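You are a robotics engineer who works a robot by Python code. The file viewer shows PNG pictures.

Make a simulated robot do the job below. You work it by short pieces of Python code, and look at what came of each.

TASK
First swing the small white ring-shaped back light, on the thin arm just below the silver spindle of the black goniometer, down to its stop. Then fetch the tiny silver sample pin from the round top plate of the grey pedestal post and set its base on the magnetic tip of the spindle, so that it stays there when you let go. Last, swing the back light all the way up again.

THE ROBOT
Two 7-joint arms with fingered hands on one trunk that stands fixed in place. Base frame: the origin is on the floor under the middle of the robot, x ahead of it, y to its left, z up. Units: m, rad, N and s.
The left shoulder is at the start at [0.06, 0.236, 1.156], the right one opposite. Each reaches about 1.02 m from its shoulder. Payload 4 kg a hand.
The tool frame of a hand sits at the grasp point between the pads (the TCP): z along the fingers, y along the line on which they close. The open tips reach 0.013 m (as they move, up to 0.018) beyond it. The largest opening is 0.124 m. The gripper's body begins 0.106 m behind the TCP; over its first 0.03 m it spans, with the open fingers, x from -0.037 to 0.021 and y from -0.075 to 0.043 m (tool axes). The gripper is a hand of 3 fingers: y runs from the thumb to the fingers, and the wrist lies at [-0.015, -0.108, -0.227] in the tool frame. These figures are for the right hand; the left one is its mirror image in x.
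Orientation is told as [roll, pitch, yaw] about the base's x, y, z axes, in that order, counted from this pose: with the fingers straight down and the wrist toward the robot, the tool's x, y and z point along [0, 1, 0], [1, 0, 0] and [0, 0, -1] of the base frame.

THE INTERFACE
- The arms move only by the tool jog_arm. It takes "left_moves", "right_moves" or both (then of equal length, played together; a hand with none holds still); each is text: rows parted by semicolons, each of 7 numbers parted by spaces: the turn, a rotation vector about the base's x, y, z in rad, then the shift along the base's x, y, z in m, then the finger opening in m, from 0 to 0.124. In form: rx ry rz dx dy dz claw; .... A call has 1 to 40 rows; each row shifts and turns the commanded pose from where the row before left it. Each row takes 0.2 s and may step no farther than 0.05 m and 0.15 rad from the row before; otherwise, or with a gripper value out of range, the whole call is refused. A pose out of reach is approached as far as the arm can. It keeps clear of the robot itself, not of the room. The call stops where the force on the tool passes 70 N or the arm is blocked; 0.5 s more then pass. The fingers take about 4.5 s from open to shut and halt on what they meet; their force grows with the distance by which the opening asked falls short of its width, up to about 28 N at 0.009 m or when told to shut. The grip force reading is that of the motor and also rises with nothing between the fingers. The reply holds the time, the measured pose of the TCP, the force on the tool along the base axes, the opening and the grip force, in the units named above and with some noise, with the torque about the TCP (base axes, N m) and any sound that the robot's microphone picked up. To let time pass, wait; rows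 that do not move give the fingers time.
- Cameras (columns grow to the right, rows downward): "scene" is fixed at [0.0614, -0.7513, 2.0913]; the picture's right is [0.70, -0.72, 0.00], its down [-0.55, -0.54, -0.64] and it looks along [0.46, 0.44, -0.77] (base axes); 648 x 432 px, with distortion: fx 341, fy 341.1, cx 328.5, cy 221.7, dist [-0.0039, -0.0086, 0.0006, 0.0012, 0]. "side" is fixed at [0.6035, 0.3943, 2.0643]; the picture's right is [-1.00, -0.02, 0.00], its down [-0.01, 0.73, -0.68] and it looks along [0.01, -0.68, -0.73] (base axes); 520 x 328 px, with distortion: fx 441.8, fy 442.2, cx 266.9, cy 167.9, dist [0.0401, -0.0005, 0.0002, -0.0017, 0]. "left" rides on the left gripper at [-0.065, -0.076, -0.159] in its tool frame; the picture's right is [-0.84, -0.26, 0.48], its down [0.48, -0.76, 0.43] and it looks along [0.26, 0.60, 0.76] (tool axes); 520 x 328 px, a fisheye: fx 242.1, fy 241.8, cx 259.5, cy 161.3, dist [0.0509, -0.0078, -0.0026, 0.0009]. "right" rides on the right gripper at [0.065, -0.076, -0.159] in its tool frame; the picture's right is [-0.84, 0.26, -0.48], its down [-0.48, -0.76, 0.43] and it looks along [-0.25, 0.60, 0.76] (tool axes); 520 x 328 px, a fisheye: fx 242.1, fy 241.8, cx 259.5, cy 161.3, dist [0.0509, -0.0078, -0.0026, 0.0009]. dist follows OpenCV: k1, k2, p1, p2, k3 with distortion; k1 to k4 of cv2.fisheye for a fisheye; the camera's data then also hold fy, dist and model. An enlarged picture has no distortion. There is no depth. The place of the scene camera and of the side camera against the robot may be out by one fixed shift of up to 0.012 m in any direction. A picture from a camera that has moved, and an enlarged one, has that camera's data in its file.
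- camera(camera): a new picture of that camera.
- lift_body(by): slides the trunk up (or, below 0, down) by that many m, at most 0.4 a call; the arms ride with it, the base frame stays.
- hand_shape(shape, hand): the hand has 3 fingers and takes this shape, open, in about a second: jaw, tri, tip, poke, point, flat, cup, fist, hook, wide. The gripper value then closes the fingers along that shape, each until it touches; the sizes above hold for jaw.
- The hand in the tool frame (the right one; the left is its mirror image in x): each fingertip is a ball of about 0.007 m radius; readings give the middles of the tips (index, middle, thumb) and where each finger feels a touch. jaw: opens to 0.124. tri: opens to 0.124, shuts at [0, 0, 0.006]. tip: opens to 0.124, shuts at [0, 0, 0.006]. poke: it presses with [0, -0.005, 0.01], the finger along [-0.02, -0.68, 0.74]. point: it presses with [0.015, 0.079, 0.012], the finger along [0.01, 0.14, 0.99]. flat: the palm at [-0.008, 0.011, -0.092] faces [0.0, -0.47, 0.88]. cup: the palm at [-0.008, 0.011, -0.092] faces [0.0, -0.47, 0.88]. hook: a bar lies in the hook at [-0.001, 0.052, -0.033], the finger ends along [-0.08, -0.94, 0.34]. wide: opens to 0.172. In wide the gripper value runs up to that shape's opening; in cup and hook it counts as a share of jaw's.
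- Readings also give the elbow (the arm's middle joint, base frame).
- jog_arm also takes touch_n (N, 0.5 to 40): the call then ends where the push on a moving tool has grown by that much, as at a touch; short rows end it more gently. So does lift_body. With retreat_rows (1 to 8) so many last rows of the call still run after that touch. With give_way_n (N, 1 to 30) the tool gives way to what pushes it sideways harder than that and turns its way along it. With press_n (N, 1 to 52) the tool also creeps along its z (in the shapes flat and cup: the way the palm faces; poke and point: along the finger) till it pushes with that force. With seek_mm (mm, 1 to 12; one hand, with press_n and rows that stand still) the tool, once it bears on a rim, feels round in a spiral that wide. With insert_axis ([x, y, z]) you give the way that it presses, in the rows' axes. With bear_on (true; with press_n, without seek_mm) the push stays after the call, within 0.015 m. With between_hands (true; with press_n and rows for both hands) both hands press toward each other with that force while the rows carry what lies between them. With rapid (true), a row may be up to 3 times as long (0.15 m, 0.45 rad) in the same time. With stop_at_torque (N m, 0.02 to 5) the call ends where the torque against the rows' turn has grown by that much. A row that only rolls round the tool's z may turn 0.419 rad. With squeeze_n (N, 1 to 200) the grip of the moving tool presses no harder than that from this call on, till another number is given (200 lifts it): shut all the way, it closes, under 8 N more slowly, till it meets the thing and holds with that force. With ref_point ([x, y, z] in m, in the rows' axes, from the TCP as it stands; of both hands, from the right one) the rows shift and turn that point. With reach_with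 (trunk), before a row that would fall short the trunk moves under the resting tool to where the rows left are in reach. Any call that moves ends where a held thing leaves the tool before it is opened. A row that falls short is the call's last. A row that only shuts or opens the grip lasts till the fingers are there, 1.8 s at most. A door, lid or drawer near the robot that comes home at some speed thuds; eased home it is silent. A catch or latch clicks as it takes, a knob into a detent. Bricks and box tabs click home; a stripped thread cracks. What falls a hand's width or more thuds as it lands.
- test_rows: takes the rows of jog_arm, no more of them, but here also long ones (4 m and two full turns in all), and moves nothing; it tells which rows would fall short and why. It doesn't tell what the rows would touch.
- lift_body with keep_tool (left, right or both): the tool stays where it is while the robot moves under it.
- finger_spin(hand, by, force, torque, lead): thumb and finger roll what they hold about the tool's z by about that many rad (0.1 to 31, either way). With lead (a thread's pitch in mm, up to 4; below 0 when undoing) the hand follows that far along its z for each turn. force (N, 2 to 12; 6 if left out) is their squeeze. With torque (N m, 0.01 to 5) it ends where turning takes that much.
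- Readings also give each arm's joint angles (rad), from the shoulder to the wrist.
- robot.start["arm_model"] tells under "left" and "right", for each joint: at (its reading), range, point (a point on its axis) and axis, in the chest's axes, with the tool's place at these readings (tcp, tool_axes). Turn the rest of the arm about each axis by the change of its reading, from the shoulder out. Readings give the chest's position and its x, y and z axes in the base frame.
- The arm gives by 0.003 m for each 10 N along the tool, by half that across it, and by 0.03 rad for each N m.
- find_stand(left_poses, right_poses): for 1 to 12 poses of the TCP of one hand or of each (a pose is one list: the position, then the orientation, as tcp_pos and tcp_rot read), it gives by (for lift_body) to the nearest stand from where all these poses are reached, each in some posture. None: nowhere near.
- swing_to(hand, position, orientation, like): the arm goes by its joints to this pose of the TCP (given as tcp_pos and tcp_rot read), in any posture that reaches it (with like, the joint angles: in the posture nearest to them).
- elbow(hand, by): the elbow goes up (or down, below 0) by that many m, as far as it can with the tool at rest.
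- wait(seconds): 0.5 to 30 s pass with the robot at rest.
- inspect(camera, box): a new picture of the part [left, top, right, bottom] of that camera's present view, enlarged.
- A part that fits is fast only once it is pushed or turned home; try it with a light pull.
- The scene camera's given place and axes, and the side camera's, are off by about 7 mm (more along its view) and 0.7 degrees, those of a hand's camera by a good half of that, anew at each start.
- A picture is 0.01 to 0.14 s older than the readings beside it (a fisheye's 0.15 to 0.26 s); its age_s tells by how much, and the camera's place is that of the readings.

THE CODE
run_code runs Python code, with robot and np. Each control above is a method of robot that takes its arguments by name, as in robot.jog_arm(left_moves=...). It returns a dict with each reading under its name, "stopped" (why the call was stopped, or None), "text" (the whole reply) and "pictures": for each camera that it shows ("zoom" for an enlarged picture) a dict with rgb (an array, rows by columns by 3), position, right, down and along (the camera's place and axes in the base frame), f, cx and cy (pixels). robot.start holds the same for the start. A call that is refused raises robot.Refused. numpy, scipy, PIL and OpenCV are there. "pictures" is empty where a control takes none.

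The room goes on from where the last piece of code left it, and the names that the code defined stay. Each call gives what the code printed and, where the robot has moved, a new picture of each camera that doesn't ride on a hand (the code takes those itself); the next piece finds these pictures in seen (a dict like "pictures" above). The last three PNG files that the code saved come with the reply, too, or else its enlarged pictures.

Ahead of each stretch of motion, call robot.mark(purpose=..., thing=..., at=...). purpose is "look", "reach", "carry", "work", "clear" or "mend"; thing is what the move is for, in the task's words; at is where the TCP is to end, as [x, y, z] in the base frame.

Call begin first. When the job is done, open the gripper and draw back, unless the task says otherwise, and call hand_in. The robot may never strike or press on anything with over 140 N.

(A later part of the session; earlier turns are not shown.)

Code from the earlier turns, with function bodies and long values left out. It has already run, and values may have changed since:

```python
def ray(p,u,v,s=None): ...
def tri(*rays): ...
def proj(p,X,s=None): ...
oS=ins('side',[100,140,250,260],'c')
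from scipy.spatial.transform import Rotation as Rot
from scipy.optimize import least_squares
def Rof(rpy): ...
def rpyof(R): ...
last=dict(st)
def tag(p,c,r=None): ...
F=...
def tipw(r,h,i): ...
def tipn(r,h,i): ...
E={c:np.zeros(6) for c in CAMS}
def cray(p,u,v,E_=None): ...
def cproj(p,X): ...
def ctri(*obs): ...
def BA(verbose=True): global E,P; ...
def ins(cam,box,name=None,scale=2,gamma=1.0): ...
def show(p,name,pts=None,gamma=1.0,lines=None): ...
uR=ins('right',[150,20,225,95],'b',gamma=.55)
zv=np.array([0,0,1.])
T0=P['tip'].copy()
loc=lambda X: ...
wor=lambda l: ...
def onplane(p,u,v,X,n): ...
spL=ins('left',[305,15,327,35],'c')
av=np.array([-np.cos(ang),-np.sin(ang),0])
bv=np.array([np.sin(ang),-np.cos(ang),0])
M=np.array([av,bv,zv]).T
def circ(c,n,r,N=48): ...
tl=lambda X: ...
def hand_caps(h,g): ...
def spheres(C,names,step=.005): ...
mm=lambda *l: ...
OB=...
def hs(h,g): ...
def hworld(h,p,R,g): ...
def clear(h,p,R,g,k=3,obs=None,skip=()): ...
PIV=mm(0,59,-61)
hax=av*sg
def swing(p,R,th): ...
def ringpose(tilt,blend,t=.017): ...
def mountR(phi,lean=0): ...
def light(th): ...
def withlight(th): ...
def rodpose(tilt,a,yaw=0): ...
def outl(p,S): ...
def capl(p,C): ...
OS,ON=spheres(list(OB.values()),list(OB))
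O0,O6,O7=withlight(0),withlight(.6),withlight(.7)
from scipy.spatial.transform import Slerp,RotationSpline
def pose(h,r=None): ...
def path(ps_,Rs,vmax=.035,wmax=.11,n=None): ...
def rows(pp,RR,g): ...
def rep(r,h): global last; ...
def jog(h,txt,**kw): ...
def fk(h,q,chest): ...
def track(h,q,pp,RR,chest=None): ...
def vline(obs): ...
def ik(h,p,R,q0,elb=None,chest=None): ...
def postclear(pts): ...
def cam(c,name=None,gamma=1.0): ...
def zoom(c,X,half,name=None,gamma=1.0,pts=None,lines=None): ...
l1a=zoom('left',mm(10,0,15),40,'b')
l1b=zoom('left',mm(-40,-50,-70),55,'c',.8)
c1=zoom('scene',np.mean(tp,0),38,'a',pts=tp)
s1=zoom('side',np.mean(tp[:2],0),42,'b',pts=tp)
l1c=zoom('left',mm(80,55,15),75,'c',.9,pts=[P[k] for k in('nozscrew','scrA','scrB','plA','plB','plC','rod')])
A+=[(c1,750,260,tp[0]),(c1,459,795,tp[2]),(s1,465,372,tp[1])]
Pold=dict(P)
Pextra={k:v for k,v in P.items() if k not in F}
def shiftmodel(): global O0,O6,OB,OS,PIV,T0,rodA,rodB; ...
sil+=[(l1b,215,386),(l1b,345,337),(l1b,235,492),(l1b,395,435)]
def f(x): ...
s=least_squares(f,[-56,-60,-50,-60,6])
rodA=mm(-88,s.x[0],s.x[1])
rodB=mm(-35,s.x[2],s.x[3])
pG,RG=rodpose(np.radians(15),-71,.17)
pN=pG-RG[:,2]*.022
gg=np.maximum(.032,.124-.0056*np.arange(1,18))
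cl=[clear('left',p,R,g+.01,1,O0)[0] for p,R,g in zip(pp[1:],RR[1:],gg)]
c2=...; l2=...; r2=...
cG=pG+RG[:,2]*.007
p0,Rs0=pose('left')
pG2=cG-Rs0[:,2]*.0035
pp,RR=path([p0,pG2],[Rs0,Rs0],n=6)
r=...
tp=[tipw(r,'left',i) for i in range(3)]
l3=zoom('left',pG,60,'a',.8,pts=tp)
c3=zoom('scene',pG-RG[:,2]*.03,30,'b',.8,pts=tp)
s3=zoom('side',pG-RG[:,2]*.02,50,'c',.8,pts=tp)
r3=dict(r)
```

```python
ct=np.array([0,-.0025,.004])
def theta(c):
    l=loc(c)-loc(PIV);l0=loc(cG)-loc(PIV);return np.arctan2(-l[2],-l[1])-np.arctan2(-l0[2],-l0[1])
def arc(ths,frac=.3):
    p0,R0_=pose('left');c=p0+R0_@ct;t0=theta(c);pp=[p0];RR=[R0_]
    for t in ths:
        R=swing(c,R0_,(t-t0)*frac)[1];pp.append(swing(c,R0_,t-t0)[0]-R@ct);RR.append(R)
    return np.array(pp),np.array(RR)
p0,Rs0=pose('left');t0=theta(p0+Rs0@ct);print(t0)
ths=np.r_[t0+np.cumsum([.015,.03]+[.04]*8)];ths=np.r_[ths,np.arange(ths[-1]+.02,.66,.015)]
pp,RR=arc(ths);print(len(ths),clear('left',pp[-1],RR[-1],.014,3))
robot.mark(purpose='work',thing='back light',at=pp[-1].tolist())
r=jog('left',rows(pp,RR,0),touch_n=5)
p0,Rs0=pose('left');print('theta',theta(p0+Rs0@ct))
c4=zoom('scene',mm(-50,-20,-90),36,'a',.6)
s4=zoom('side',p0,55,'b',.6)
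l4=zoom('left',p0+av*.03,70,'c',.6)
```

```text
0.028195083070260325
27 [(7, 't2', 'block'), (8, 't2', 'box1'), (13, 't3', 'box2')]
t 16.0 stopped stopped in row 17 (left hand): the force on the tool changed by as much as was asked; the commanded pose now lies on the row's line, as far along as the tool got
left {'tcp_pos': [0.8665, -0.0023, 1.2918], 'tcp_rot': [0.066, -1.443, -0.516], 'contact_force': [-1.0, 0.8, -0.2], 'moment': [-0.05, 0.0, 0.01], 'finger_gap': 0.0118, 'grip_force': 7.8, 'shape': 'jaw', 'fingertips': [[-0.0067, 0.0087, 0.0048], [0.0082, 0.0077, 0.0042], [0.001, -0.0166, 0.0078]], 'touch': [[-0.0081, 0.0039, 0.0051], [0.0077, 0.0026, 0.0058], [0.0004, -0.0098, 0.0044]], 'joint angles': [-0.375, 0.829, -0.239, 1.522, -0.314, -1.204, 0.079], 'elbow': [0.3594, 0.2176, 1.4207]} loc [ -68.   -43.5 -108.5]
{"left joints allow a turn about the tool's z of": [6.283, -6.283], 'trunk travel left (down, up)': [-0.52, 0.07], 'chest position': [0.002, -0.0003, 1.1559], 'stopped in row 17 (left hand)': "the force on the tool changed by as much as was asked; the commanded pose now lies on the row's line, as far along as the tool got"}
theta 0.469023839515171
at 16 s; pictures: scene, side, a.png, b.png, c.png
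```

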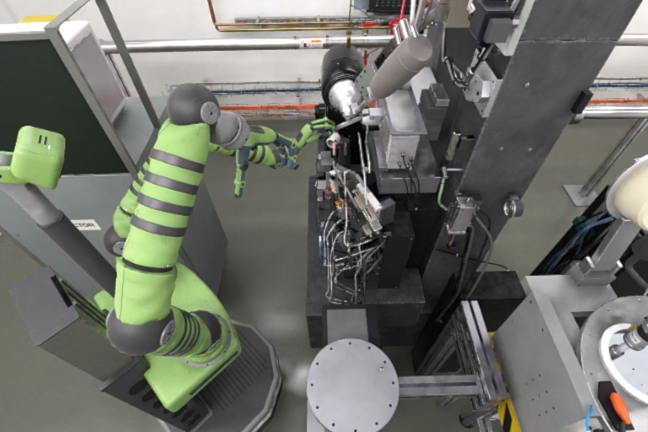

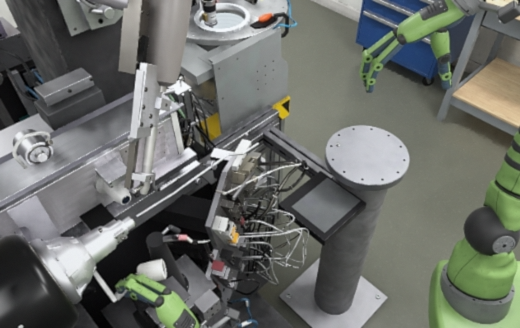

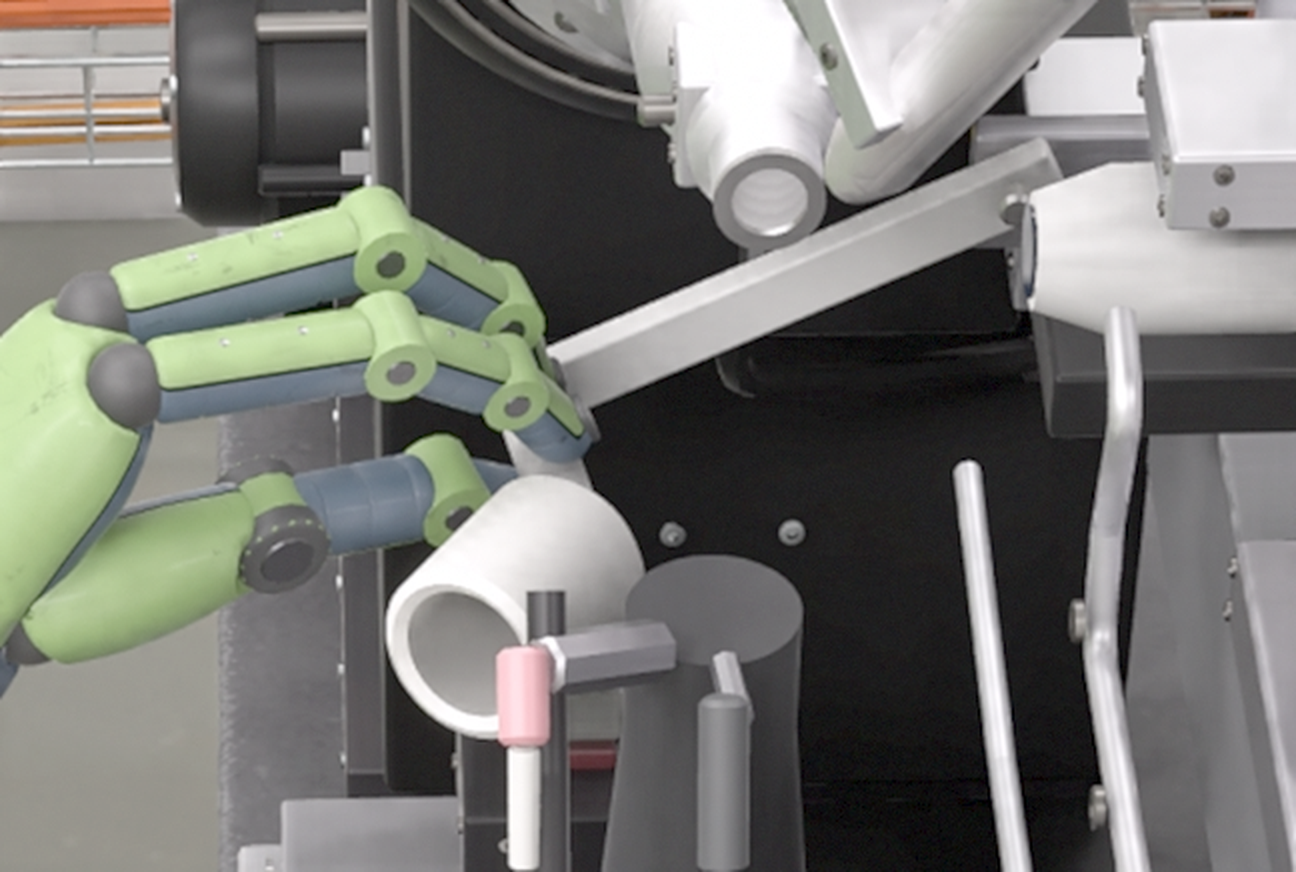

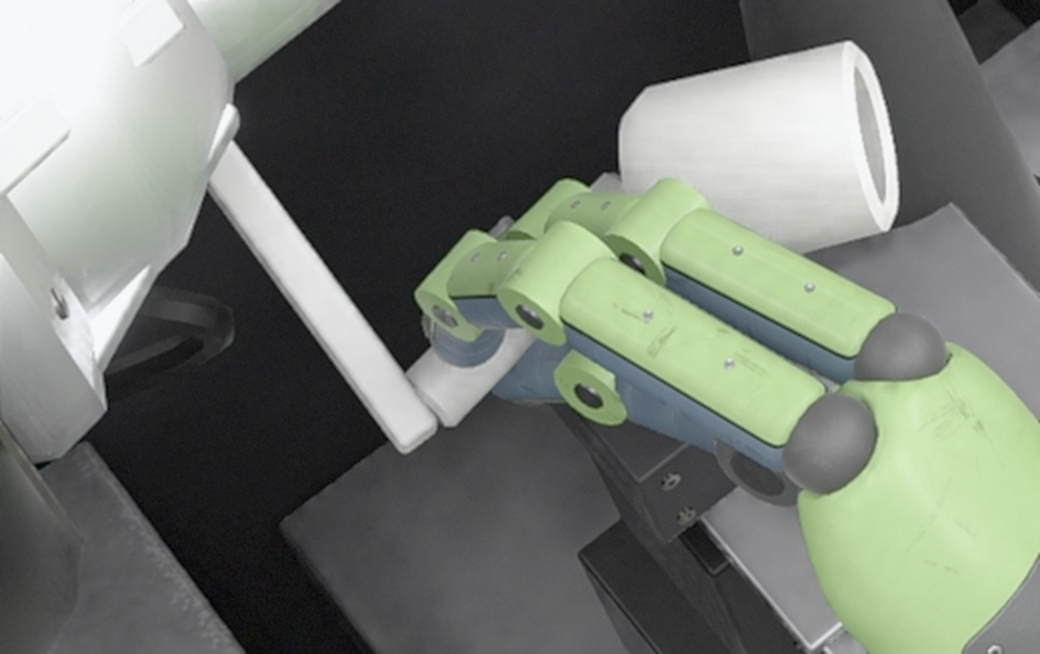

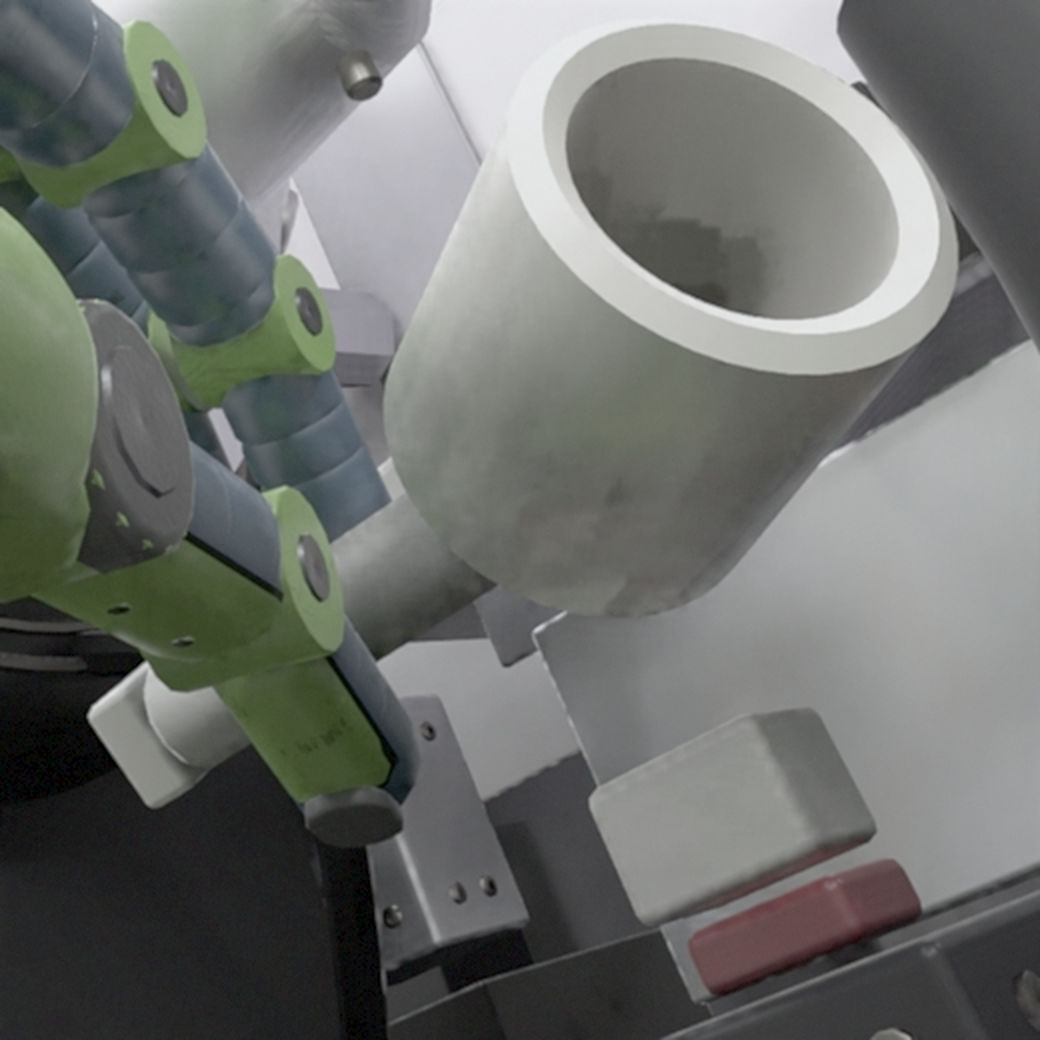

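```python
from scipy.ndimage import map_coordinates
def barangle(guess):
    z=zoom('scene',mm(-88,5,-61-55*np.tan(guess)),30)
    g=z['rgb'].astype(float).mean(2);out=[]
    Q=Rot.from_rotvec(hax*guess).as_matrix()
    for b in np.r_[np.arange(-36,-6,2),np.arange(32,46,2)]:
        zz=np.arange(-62,-76,-.1);X=[PIV+Q@(mm(-88,b,k)-PIV) for k in zz]
        uv=np.array([cproj(z,x) for x in X]);uv=(uv+.5)/2-.5
        v=map_coordinates(g,[uv[:,1],uv[:,0]],order=1);th=(v[:10].mean()+v[-10:].mean())/2
        if v[:10].mean()-v[-10:].mean()>60: out.append(loc(X[np.argmax(v<th)]))
    out=np.array(out);k=np.polyfit(out[:,1],out[:,2],1)
    return round(np.arctan(k[0]),4),round(np.polyval(k,-.03)*1000,2),len(out)
print(barangle(.46))
p0,Rs0=pose('left');t0=theta(p0+Rs0@ct)
pp,RR=arc(t0+np.array([.008,.016,.024,.03,.03,.03,.03]))
r=jog('left',rows(pp,RR,0),touch_n=10)
p0,Rs0=pose('left');print('theta',theta(p0+Rs0@ct),barangle(.46))
```

```text
(np.float64(0.4519), np.float64(-109.54), 22)
t 17.6 stopped None
left {'tcp_pos': [0.867, -0.0016, 1.2903], 'tcp_rot': [0.0, -1.459, -0.452], 'contact_force': [-3.7, 0.6, 0.4], 'mean force': [-3.71, 1.75, 0.08], 'moment': [-0.02, -0.01, 0.0], 'finger_gap': 0.0119, 'grip_force': 7.9, 'shape': 'jaw', 'fingertips': [[-0.0067, 0.0087, 0.0048], [0.0082, 0.0077, 0.0042], [0.0, -0.0183, 0.0071]], 'touch': [[-0.0082, 0.0037, 0.0046], [0.0076, 0.0019, 0.0056], [0.0, -0.0101, 0.0038]], 'joint angles': [-0.37, 0.841, -0.232, 1.515, -0.309, -1.227, 0.08], 'elbow': [0.3629, 0.2173, 1.4156]} loc [ -68.9  -43.7 -110. ]
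{"left joints allow a turn about the tool's z of": [6.283, -6.283], 'trunk travel left (down, up)': [-0.52, 0.07], 'chest position': [0.0016, -0.0002, 1.156]}
theta 0.4801495703119927 (np.float64(0.4622), np.float64(-110.73), 22)
at 18 s; pictures: scene, side, 084_zoom.png, 087_zoom.png
```

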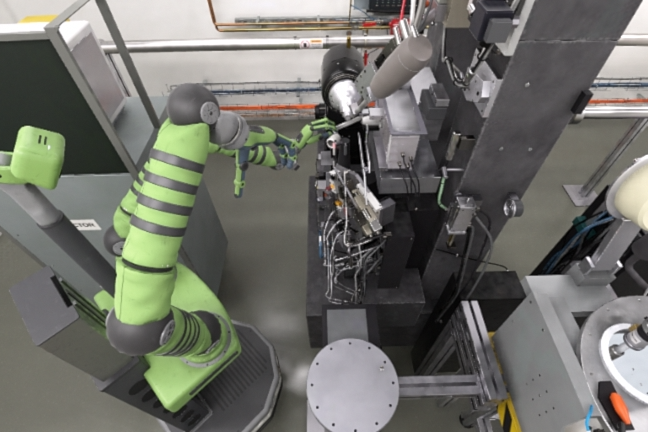

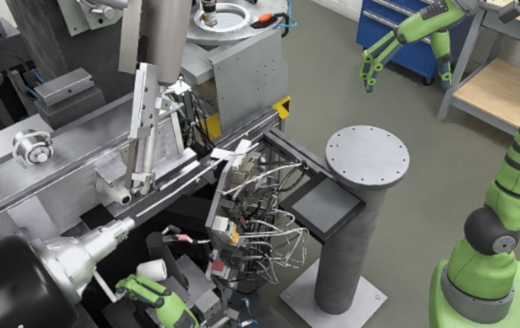

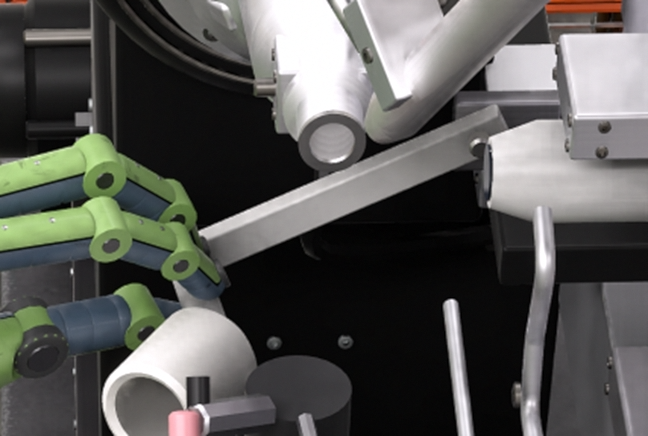

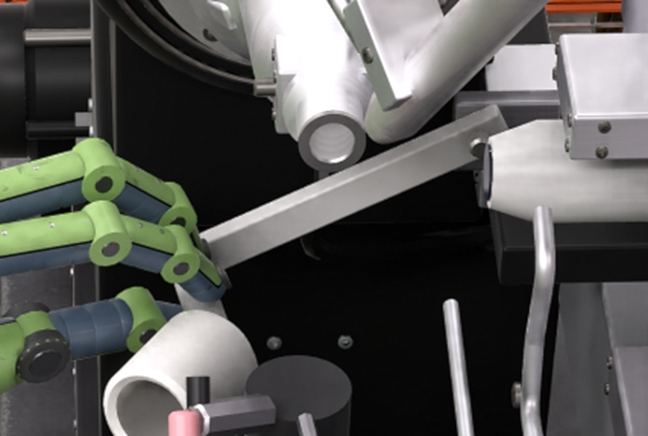

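```python
def ftr(r):
    p0,Rs0=pose('left');t=theta(p0+Rs0@ct);f=np.array(r.get('left_mean force',r['left_contact_force']))@M
    return dict(theta=round(t,4),tang=round(f[1]*np.sin(t)-f[2]*np.cos(t),2),rad_out=round(-f[1]*np.cos(t)-f[2]*np.sin(t),2),a=round(f[0],2))
p0,Rs0=pose('left');t0=theta(p0+Rs0@ct)
dt=np.array([.01,.02,.03,.04,.05,.05,.05,.05])
pp,RR=arc(t0+dt)
out=-bv*np.cos(t0)-zv*np.sin(t0)
pp[1:]+=np.outer(dt/.05,out*.001)
r=jog('left',rows(pp,RR,0),touch_n=12)
print(ftr(r),barangle(.48))
```

```text
t 19.4 stopped None
left {'tcp_pos': [0.8696, -0.0032, 1.2854], 'tcp_rot': [-0.065, -1.47, -0.386], 'contact_force': [-2.8, 3.4, 0.3], 'mean force': [-2.4, 2.87, -0.31], 'moment': [-0.09, 0.04, -0.01], 'finger_gap': 0.0115, 'grip_force': 7.8, 'shape': 'jaw', 'fingertips': [[-0.0081, 0.009, 0.0045], [0.0093, 0.0086, 0.0043], [0.0007, -0.0172, 0.0085]], 'touch': [[-0.0096, 0.004, 0.0048], [0.0078, 0.0033, 0.005], [0.0, -0.0104, 0.0039]], 'joint angles': [-0.367, 0.859, -0.229, 1.506, -0.3, -1.243, 0.079], 'elbow': [0.3687, 0.2114, 1.4127]} loc [ -69.6  -40.7 -114.9]
{"left joints allow a turn about the tool's z of": [6.283, -6.283], 'trunk travel left (down, up)': [-0.52, 0.07], 'chest position': [0.0018, -0.0001, 1.156]}
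{'theta': np.float64(0.5312), 'tang': np.float64(-1.62), 'rad_out': np.float64(3.37), 'a': np.float64(-0.33)} (np.float64(0.5123), np.float64(-116.63), 22)
at 19 s; pictures: scene, side, 091_zoom.png
```

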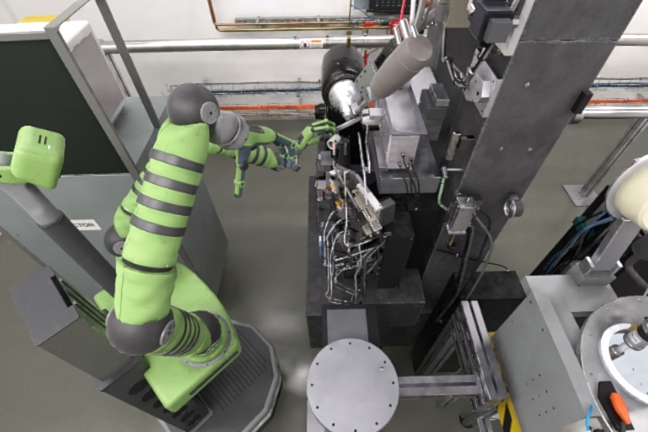

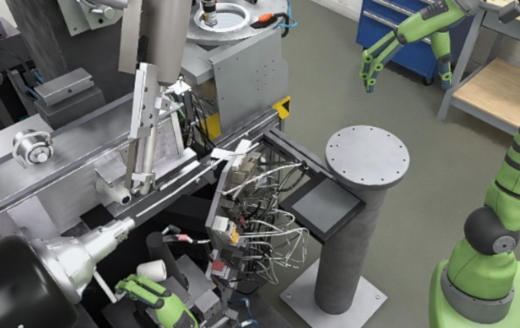

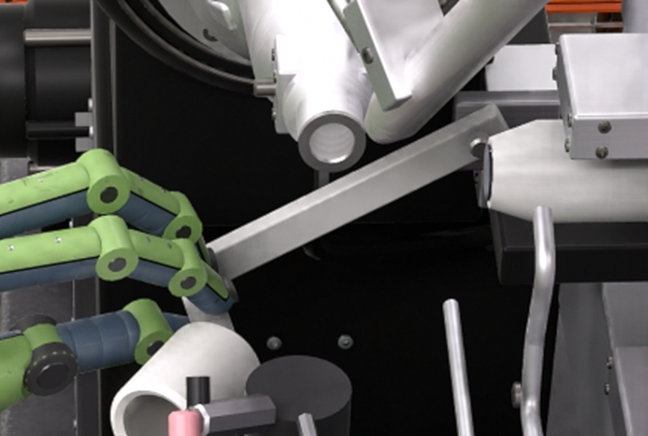

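```python
p0,Rs0=pose('left');t0=theta(p0+Rs0@ct)
dt=np.r_[np.arange(1,13)*.012,.144,.144,.144]
pp,RR=arc(t0+dt,.2)
out=-bv*np.cos(t0)-zv*np.sin(t0)
pp[1:]+=np.outer(dt/.05,out*.001)
print(clear('left',pp[-1],RR[-1],.02,3))
r=jog('left',rows(pp,RR,0),touch_n=8)
f_=ftr(r);print(f_,barangle(f_['theta']-.02))
p0,Rs0=pose('left')
l5=zoom('left',p0+av*.03,70,'a',.6)
```

```text
[(2, 't2', 'box1'), (8, 't3', 'box2'), (9, 't2', 'block')]
t 21.5 stopped stopped in row 8 (left hand): the force on the tool changed by as much as was asked; the commanded pose now lies on the row's line, as far along as the tool got
left {'tcp_pos': [0.8693, -0.0049, 1.2832], 'tcp_rot': [-0.113, -1.488, -0.335], 'contact_force': [-3.6, 3.2, 2.1], 'moment': [-0.05, 0.0, 0.0], 'finger_gap': 0.0137, 'grip_force': 8.4, 'shape': 'jaw', 'fingertips': [[-0.0087, 0.0097, 0.0046], [0.0092, 0.0107, 0.0048], [0.0007, -0.0172, 0.0085]], 'touch': [[-0.009, 0.0045, 0.0056], [0.0083, 0.0044, 0.0065], [0.0001, -0.0088, 0.0043]], 'joint angles': [-0.361, 0.873, -0.223, 1.499, -0.295, -1.269, 0.073], 'elbow': [0.3717, 0.2146, 1.4085]} loc [ -68.2  -39.7 -117.1]
{"left joints allow a turn about the tool's z of": [6.283, -6.283], 'trunk travel left (down, up)': [-0.52, 0.07], 'chest position': [0.0016, -0.0001, 1.1559], 'stopped in row 8 (left hand)': "the force on the tool changed by as much as was asked; the commanded pose now lies on the row's line, as far along as the tool got"}
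{'theta': np.float64(0.5523), 'tang': np.float64(-4.31), 'rad_out': np.float64(2.99), 'a': np.float64(0.28)} (np.float64(0.5244), np.float64(-118.14), 22)
at 22 s; pictures: scene, side, a.png
```

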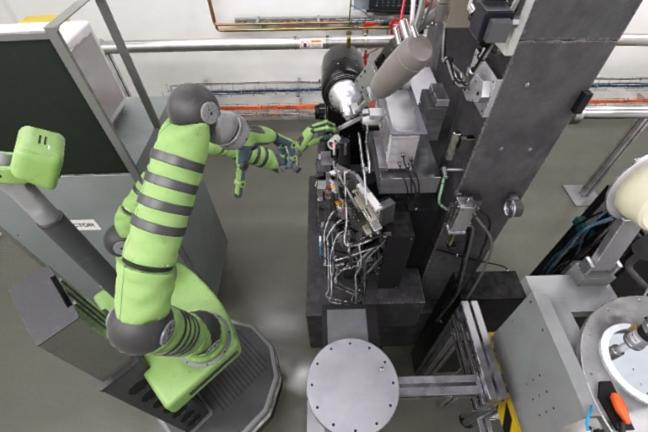

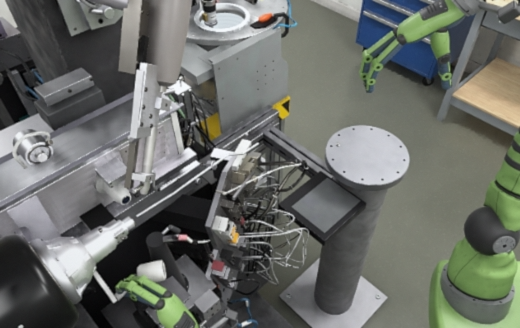

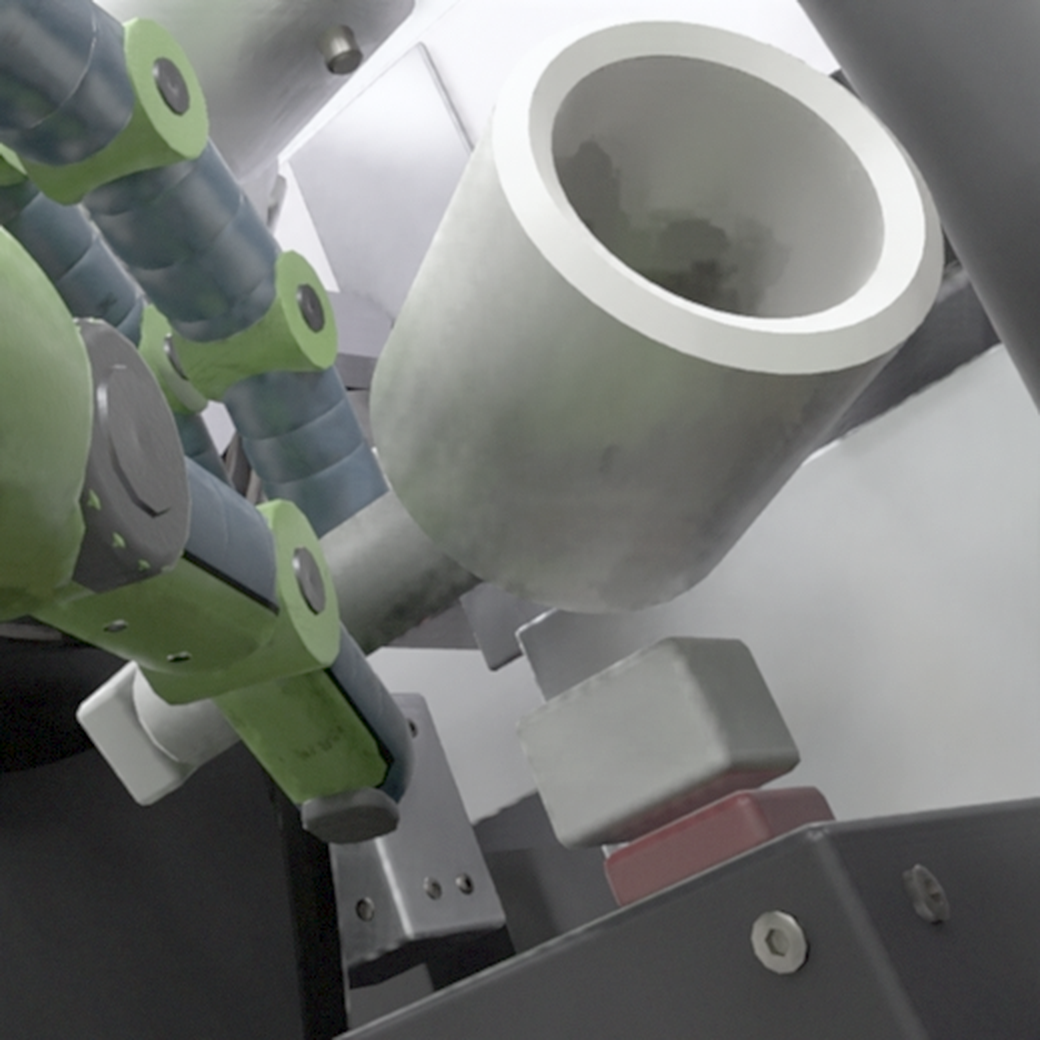

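```python
pD,RD=pose('left')
pPark=pD-RD[:,2]*.065
robot.mark(purpose='clear',thing='back light',at=pPark.tolist())
pp,RR=path([pD,pPark],[RD,RD],n=7)
r=jog('left','0 0 0 0 0 0 0.032; '+rows(pp,RR,.032))
print(barangle(.52))
l6=cam('left','a',.7)
l6a=zoom('left',mm(15,0,5),35,'b',.8,pts=[P[k] for k in('tip','stud','lens','q1','q2','q3')])
for k in('tip','stud','lens','q1','q2','q3'): print(k,cproj(l6a,P[k]))
```

```text
t 25.2 stopped None
left {'tcp_pos': [0.8139, 0.0238, 1.287], 'tcp_rot': [-0.11, -1.486, -0.339], 'contact_force': [-0.4, 0.1, 0.2], 'moment': [-0.01, -0.02, -0.02], 'finger_gap': 0.0313, 'grip_force': 0.0, 'shape': 'jaw', 'fingertips': [[-0.0074, 0.023, 0.0051], [0.0088, 0.0236, 0.0054], [-0.0004, -0.0242, 0.0085]], 'joint angles': [-0.363, 0.737, -0.23, 1.742, -0.318, -1.374, 0.044], 'elbow': [0.3393, 0.2385, 1.444]} loc [ -49.3  -99.2 -113.3]
{"left joints allow a turn about the tool's z of": [6.283, -6.283], 'trunk travel left (down, up)': [-0.52, 0.07], 'chest position': [0.0019, -0.0003, 1.156]}
(np.float64(0.5242), np.float64(-118.12), 22)
tip [379.0889 696.2603]
stud [-31.0805 851.1596]
lens [785.3665 735.7822]
q1 [ 15.6996 781.1602]
q2 [-80.5911 869.7174]
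q3 [-30.3315 977.8625]
at 25 s; pictures: scene, side, a.png, b.png
```

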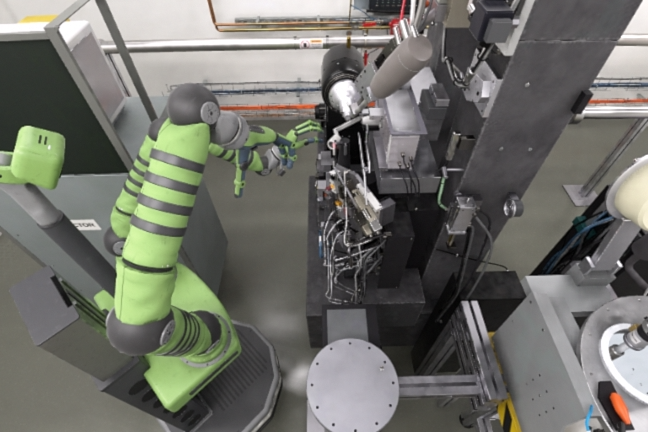

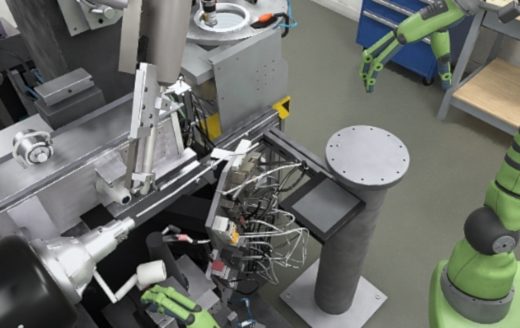

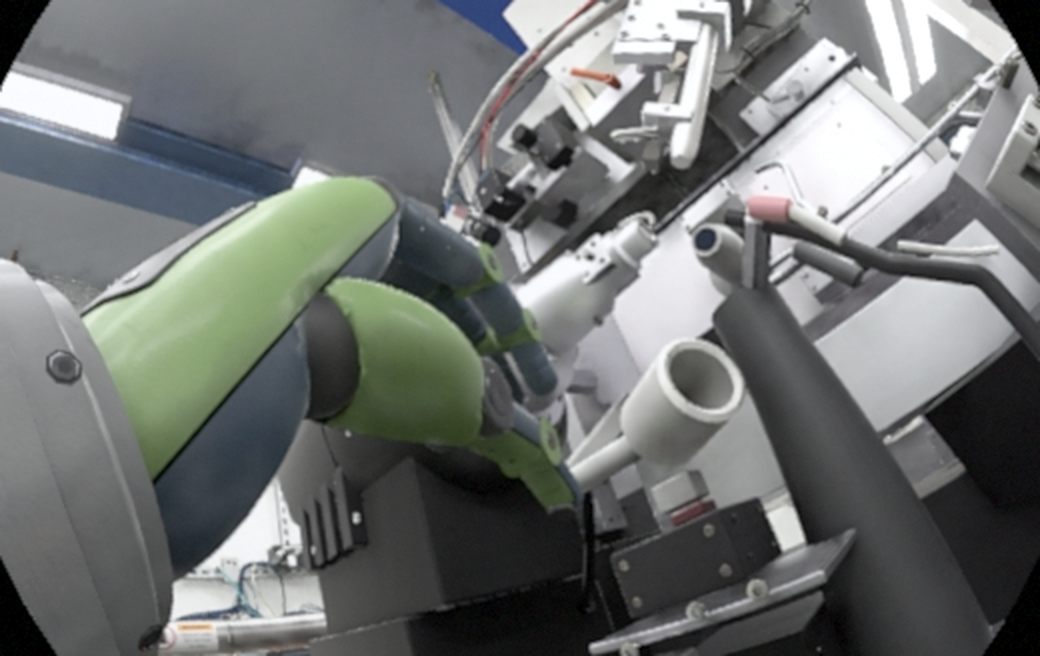

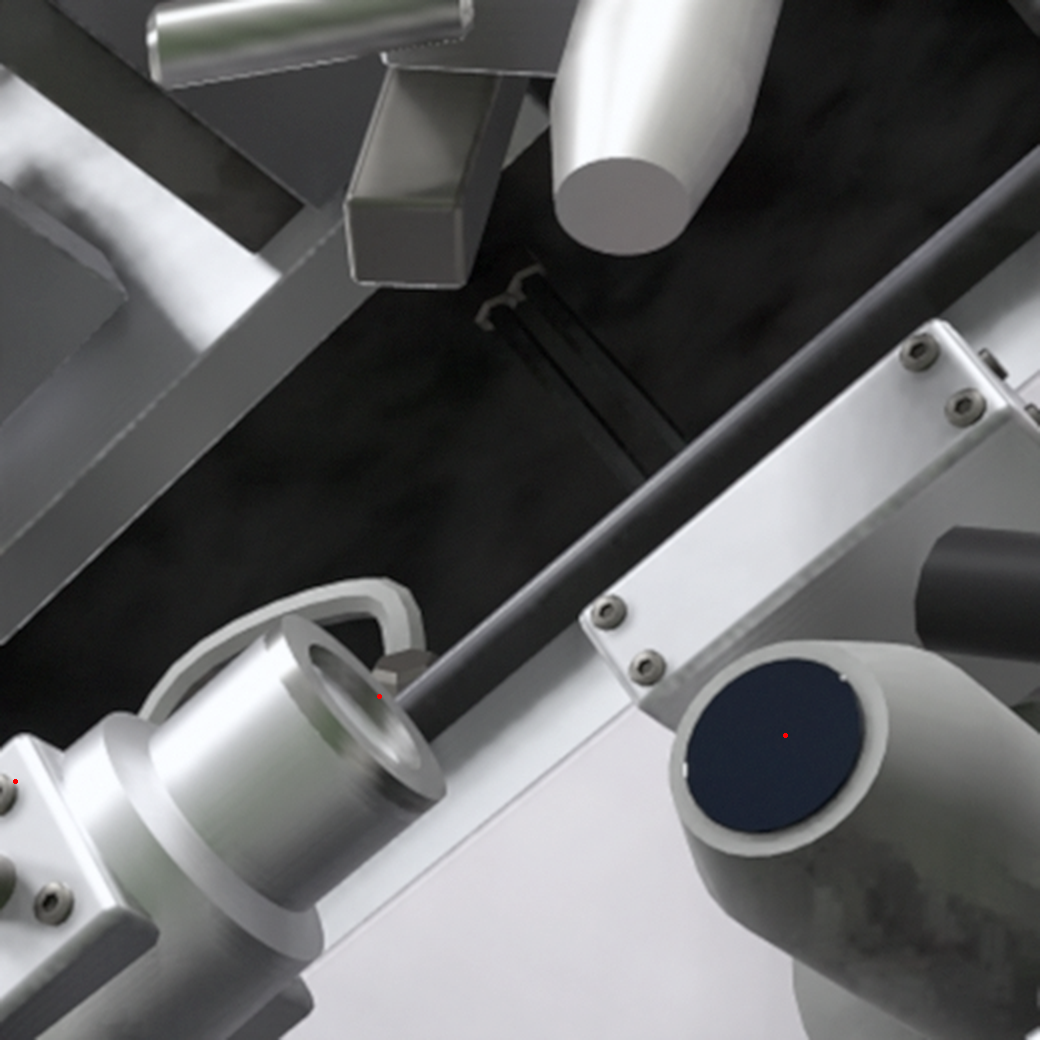

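```python
F['tip'].append((l6a,365,707));F['lens'].append((l6a,775,745))
F['q4']=[(l6a,51,903),(l1a,184,902),(spL,291,731)]
F['lb1']=[(l6a,608,610),(l1a,567,276),(oS,170,236)];F['lb2']=[(l6a,646,667),(l1a,605,344),(oS,174,254)];F['lb3']=[(l6a,918,351),(l1a,886,88)];F['lb4']=[(l6a,964,406),(l1a,928,159)]
F['noztip']=[(l6a,621,205),(l1a,714,150)]
Pold=dict(P);Pextra={k:v for k,v in P.items() if k not in F}
BA(False);P.update(Pextra);print(E)
for k in('tip','lens','noztip','pin'): print(k,P[k],(P[k]-Pold[k])*1000,ctri(*F[k])[1])
shiftmodel();print('noztip',loc(P['noztip']),'nozbar',loc(ctri((l6a,406,243),(l1a,452,52))[0]))
def tool(X,r,h): p,R=pose(h,r);return ((X-p)@R*1000).round(1)
def toolx(p_,u,v,r,h,x):
    p,R=pose(h,r);return tool(onplane(p_,u,v,p+R[:,0]*x,R[:,0]),r,h)
X,e=ctri((l2,452,417),(c2,595,503));print('IP',tool(X,r2,'left'),e)
X,e=ctri((l2,248,232),(c2,426,515));print('MCP',tool(X,r2,'left'),e)
X,e=ctri((l3,601,436),(c3,729,515));print('IP3',tool(X,r3,'left'),e)
X,e=ctri((l3,392,268),(c3,519,537));print('MCP3',tool(X,r3,'left'),e)
X,e=ctri((l3,589,129),(c3,822,379));print('iDIP3',tool(X,r3,'left'),e)
print('iPIP',toolx(c3,692,316,r3,'left',-.018),'mPIP',toolx(s3,397,208,r3,'left',.021),toolx(c3,690,179,r3,'left',-.004),'mDIP',toolx(s3,316,236,r3,'left',.017),toolx(c3,824,282,r3,'left',-.002))
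for n,o in {'r1':((c3,451,140),(s3,617,245)),'r2':((c3,558,125),(s3,527,198)),'r3':((c3,483,249),(s3,717,168)),'r4':((c3,579,247),(s3,639,134)),'mMCP':((c3,320,188),(s3,731,332)),'iMCP':((c3,360,285),(s3,819,240))}.items():
    X,e=ctri(*o);print(n,tool(X,r3,'left'),e)
pS=zoom('side',P['pin']+zv*.008,6);pS['s']=1
pR=zoom('right',P['pin']+zv*.008,6);pR['s']=1
def crop(p,X,h,name,k=8,lines=None,pts=None,gamma=1.):
    q=dict(p,s=1,cache={});u,v=cproj(q,X);u0=max(0,int(u)-h);v0=max(0,int(v)-h)
    q['rgb']=p['rgb'][v0:v0+2*h,u0:u0+2*h];q['cx']=p['cx']-u0;q['cy']=p['cy']-v0;q['s']=k;q['cache']={}
    show(q,name,lines=lines,pts=pts,gamma=gamma);return q
pSc=crop(pS,P['pin']+zv*.008,55,'a');pRc=crop(pR,P['pin']+zv*.008,55,'b');print(pS['f'],pR['f'])
```

```text
{'scene': array([ 0.0027,  0.0057, -0.0056, -0.0066, -0.0053, -0.0016]), 'side': array([ 0.0063, -0.0004, -0.0019, -0.0054, -0.0064, -0.006 ]), 'left': array([-0.0052,  0.0042, -0.0064,  0.0021,  0.0024, -0.0004]), 'right': array([-0.0019, -0.0045,  0.0003, -0.0004,  0.0054,  0.0052])}
tip [ 0.8497 -0.0809  1.4002] [ 0.5382  0.2432 -0.0885] [0.0003, 0.0002, 0.0003, 0.0006, 0.0009]
lens [ 0.8718 -0.1288  1.4004] [ 0.4608  0.0975 -0.1275] [0.0002, 0.0003, 0.0004, 0.0002, 0.0003, 0.0008]
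noztip [ 0.8289 -0.1174  1.4333] [-2.2817  1.7524  3.5237] [0.0007, 0.0007]
pin [ 0.3808 -0.6531  1.0365] [-0.159   0.0034 -0.82  ] [0.0001, 0.0003, 0.0003]
noztip [0.0405 0.011  0.0331] nozbar [0.0218 0.0206 0.0568]
IP [-12.2 -11.6 -18. ] [0.0004, 0.0004]
MCP [-17.1 -11.7 -59.4] [0.0004, 0.0004]
IP3 [-12.1  -5.9 -19.4] [0.0011, 0.0011]
MCP3 [-16.4  -7.7 -59.9] [0.001, 0.001]
iDIP3 [-18.2  25.8 -12.9] [0.0009, 0.0009]
iPIP [-18.   38.  -40.9] mPIP [ 21.   66.  -50.4] [ -4.   54.9 -40.7] mDIP [ 17.   37.4 -11.7] [-2.  34.9 -9.6]
r1 [  8.2  53.  -79.3] [0.0, 0.0]
r2 [  7.7  56.7 -61.2] [0.0002, 0.0002]
r3 [-13.   46.3 -79.1] [0.0, 0.0]
r4 [-13.4  47.5 -62.4] [0.0, 0.0]
mMCP [ 10.   42.2 -99.5] [0.0001, 0.0001]
iMCP [-11.3  37.9 -98.4] [0.0001, 0.0001]
6919.6 1939.8
at 25 s; pictures: a.png, b.png
```

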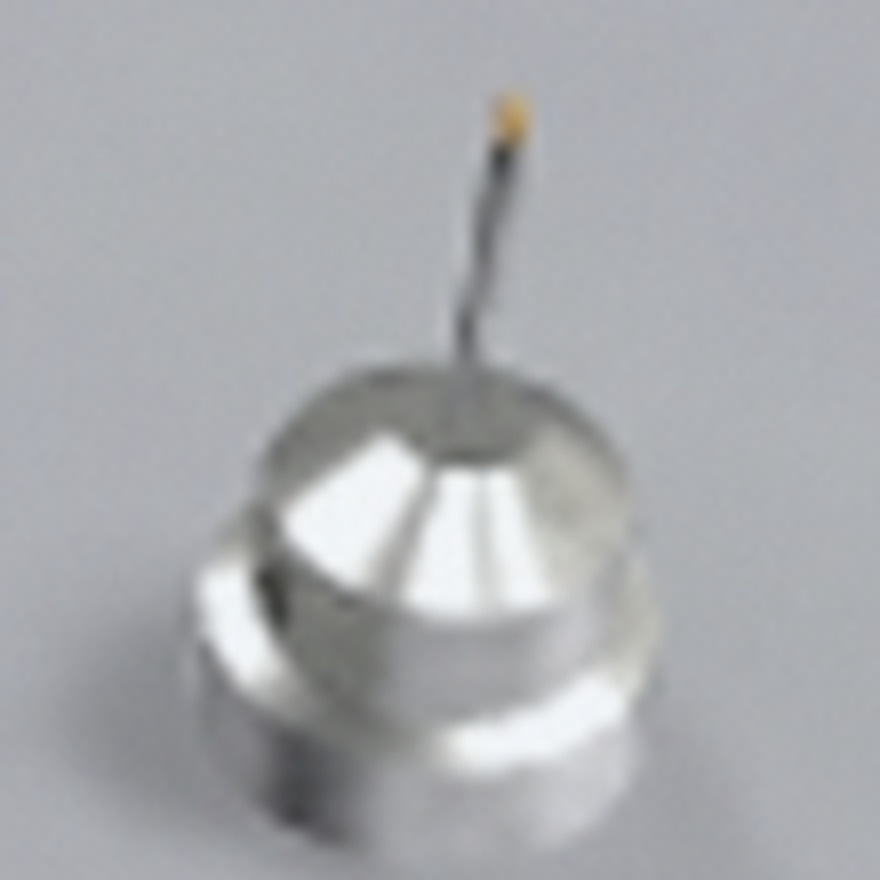

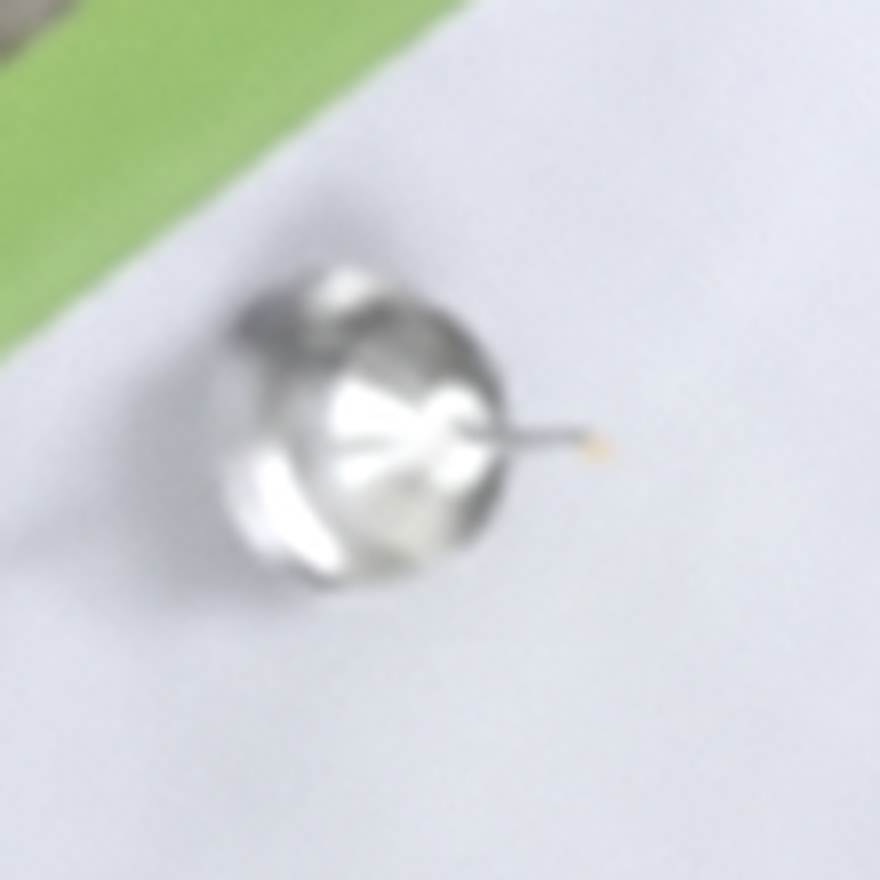

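```python
robot.mark(purpose='reach',thing='sample pin',at=(P['pin']+zv*.012).tolist())
r=rep(robot.hand_shape(shape='tip',hand='right'),'right');r7=dict(r)
p0,Rs0=pose('right')
tp=[tipw(r,'right',i) for i in range(3)]
c7=zoom('scene',p0+zv*.05,55,'a',pts=tp)
s7=zoom('side',p0+zv*.045,75,'b',pts=tp)
h7=cam('right','c')
```

```text
t 26.1 stopped None
right {'tcp_pos': [0.3536, -0.2653, 1.5708], 'tcp_rot': [0.0, 0.002, 0.0], 'contact_force': [-0.1, 0.6, 0.3], 'moment': [0.0, -0.01, 0.01], 'finger_gap': 0.1235, 'grip_force': 0.0, 'shape': 'tip', 'fingertips': [[-0.0004, 0.0688, 0.0051], [-0.009, -0.0082, -0.0562], [-0.001, -0.068, 0.0023]], 'joint angles': [-0.073, -0.253, 0.445, 1.257, -0.466, 1.648, 0.264], 'elbow': [-0.0074, -0.3587, 1.5314]} loc [ 481.2 -220.5  170.6]
{'trunk travel left (down, up)': [-0.52, 0.07], 'chest position': [0.0019, -0.0003, 1.156]}
at 26 s; pictures: scene, side, a.png, b.png, c.png
```

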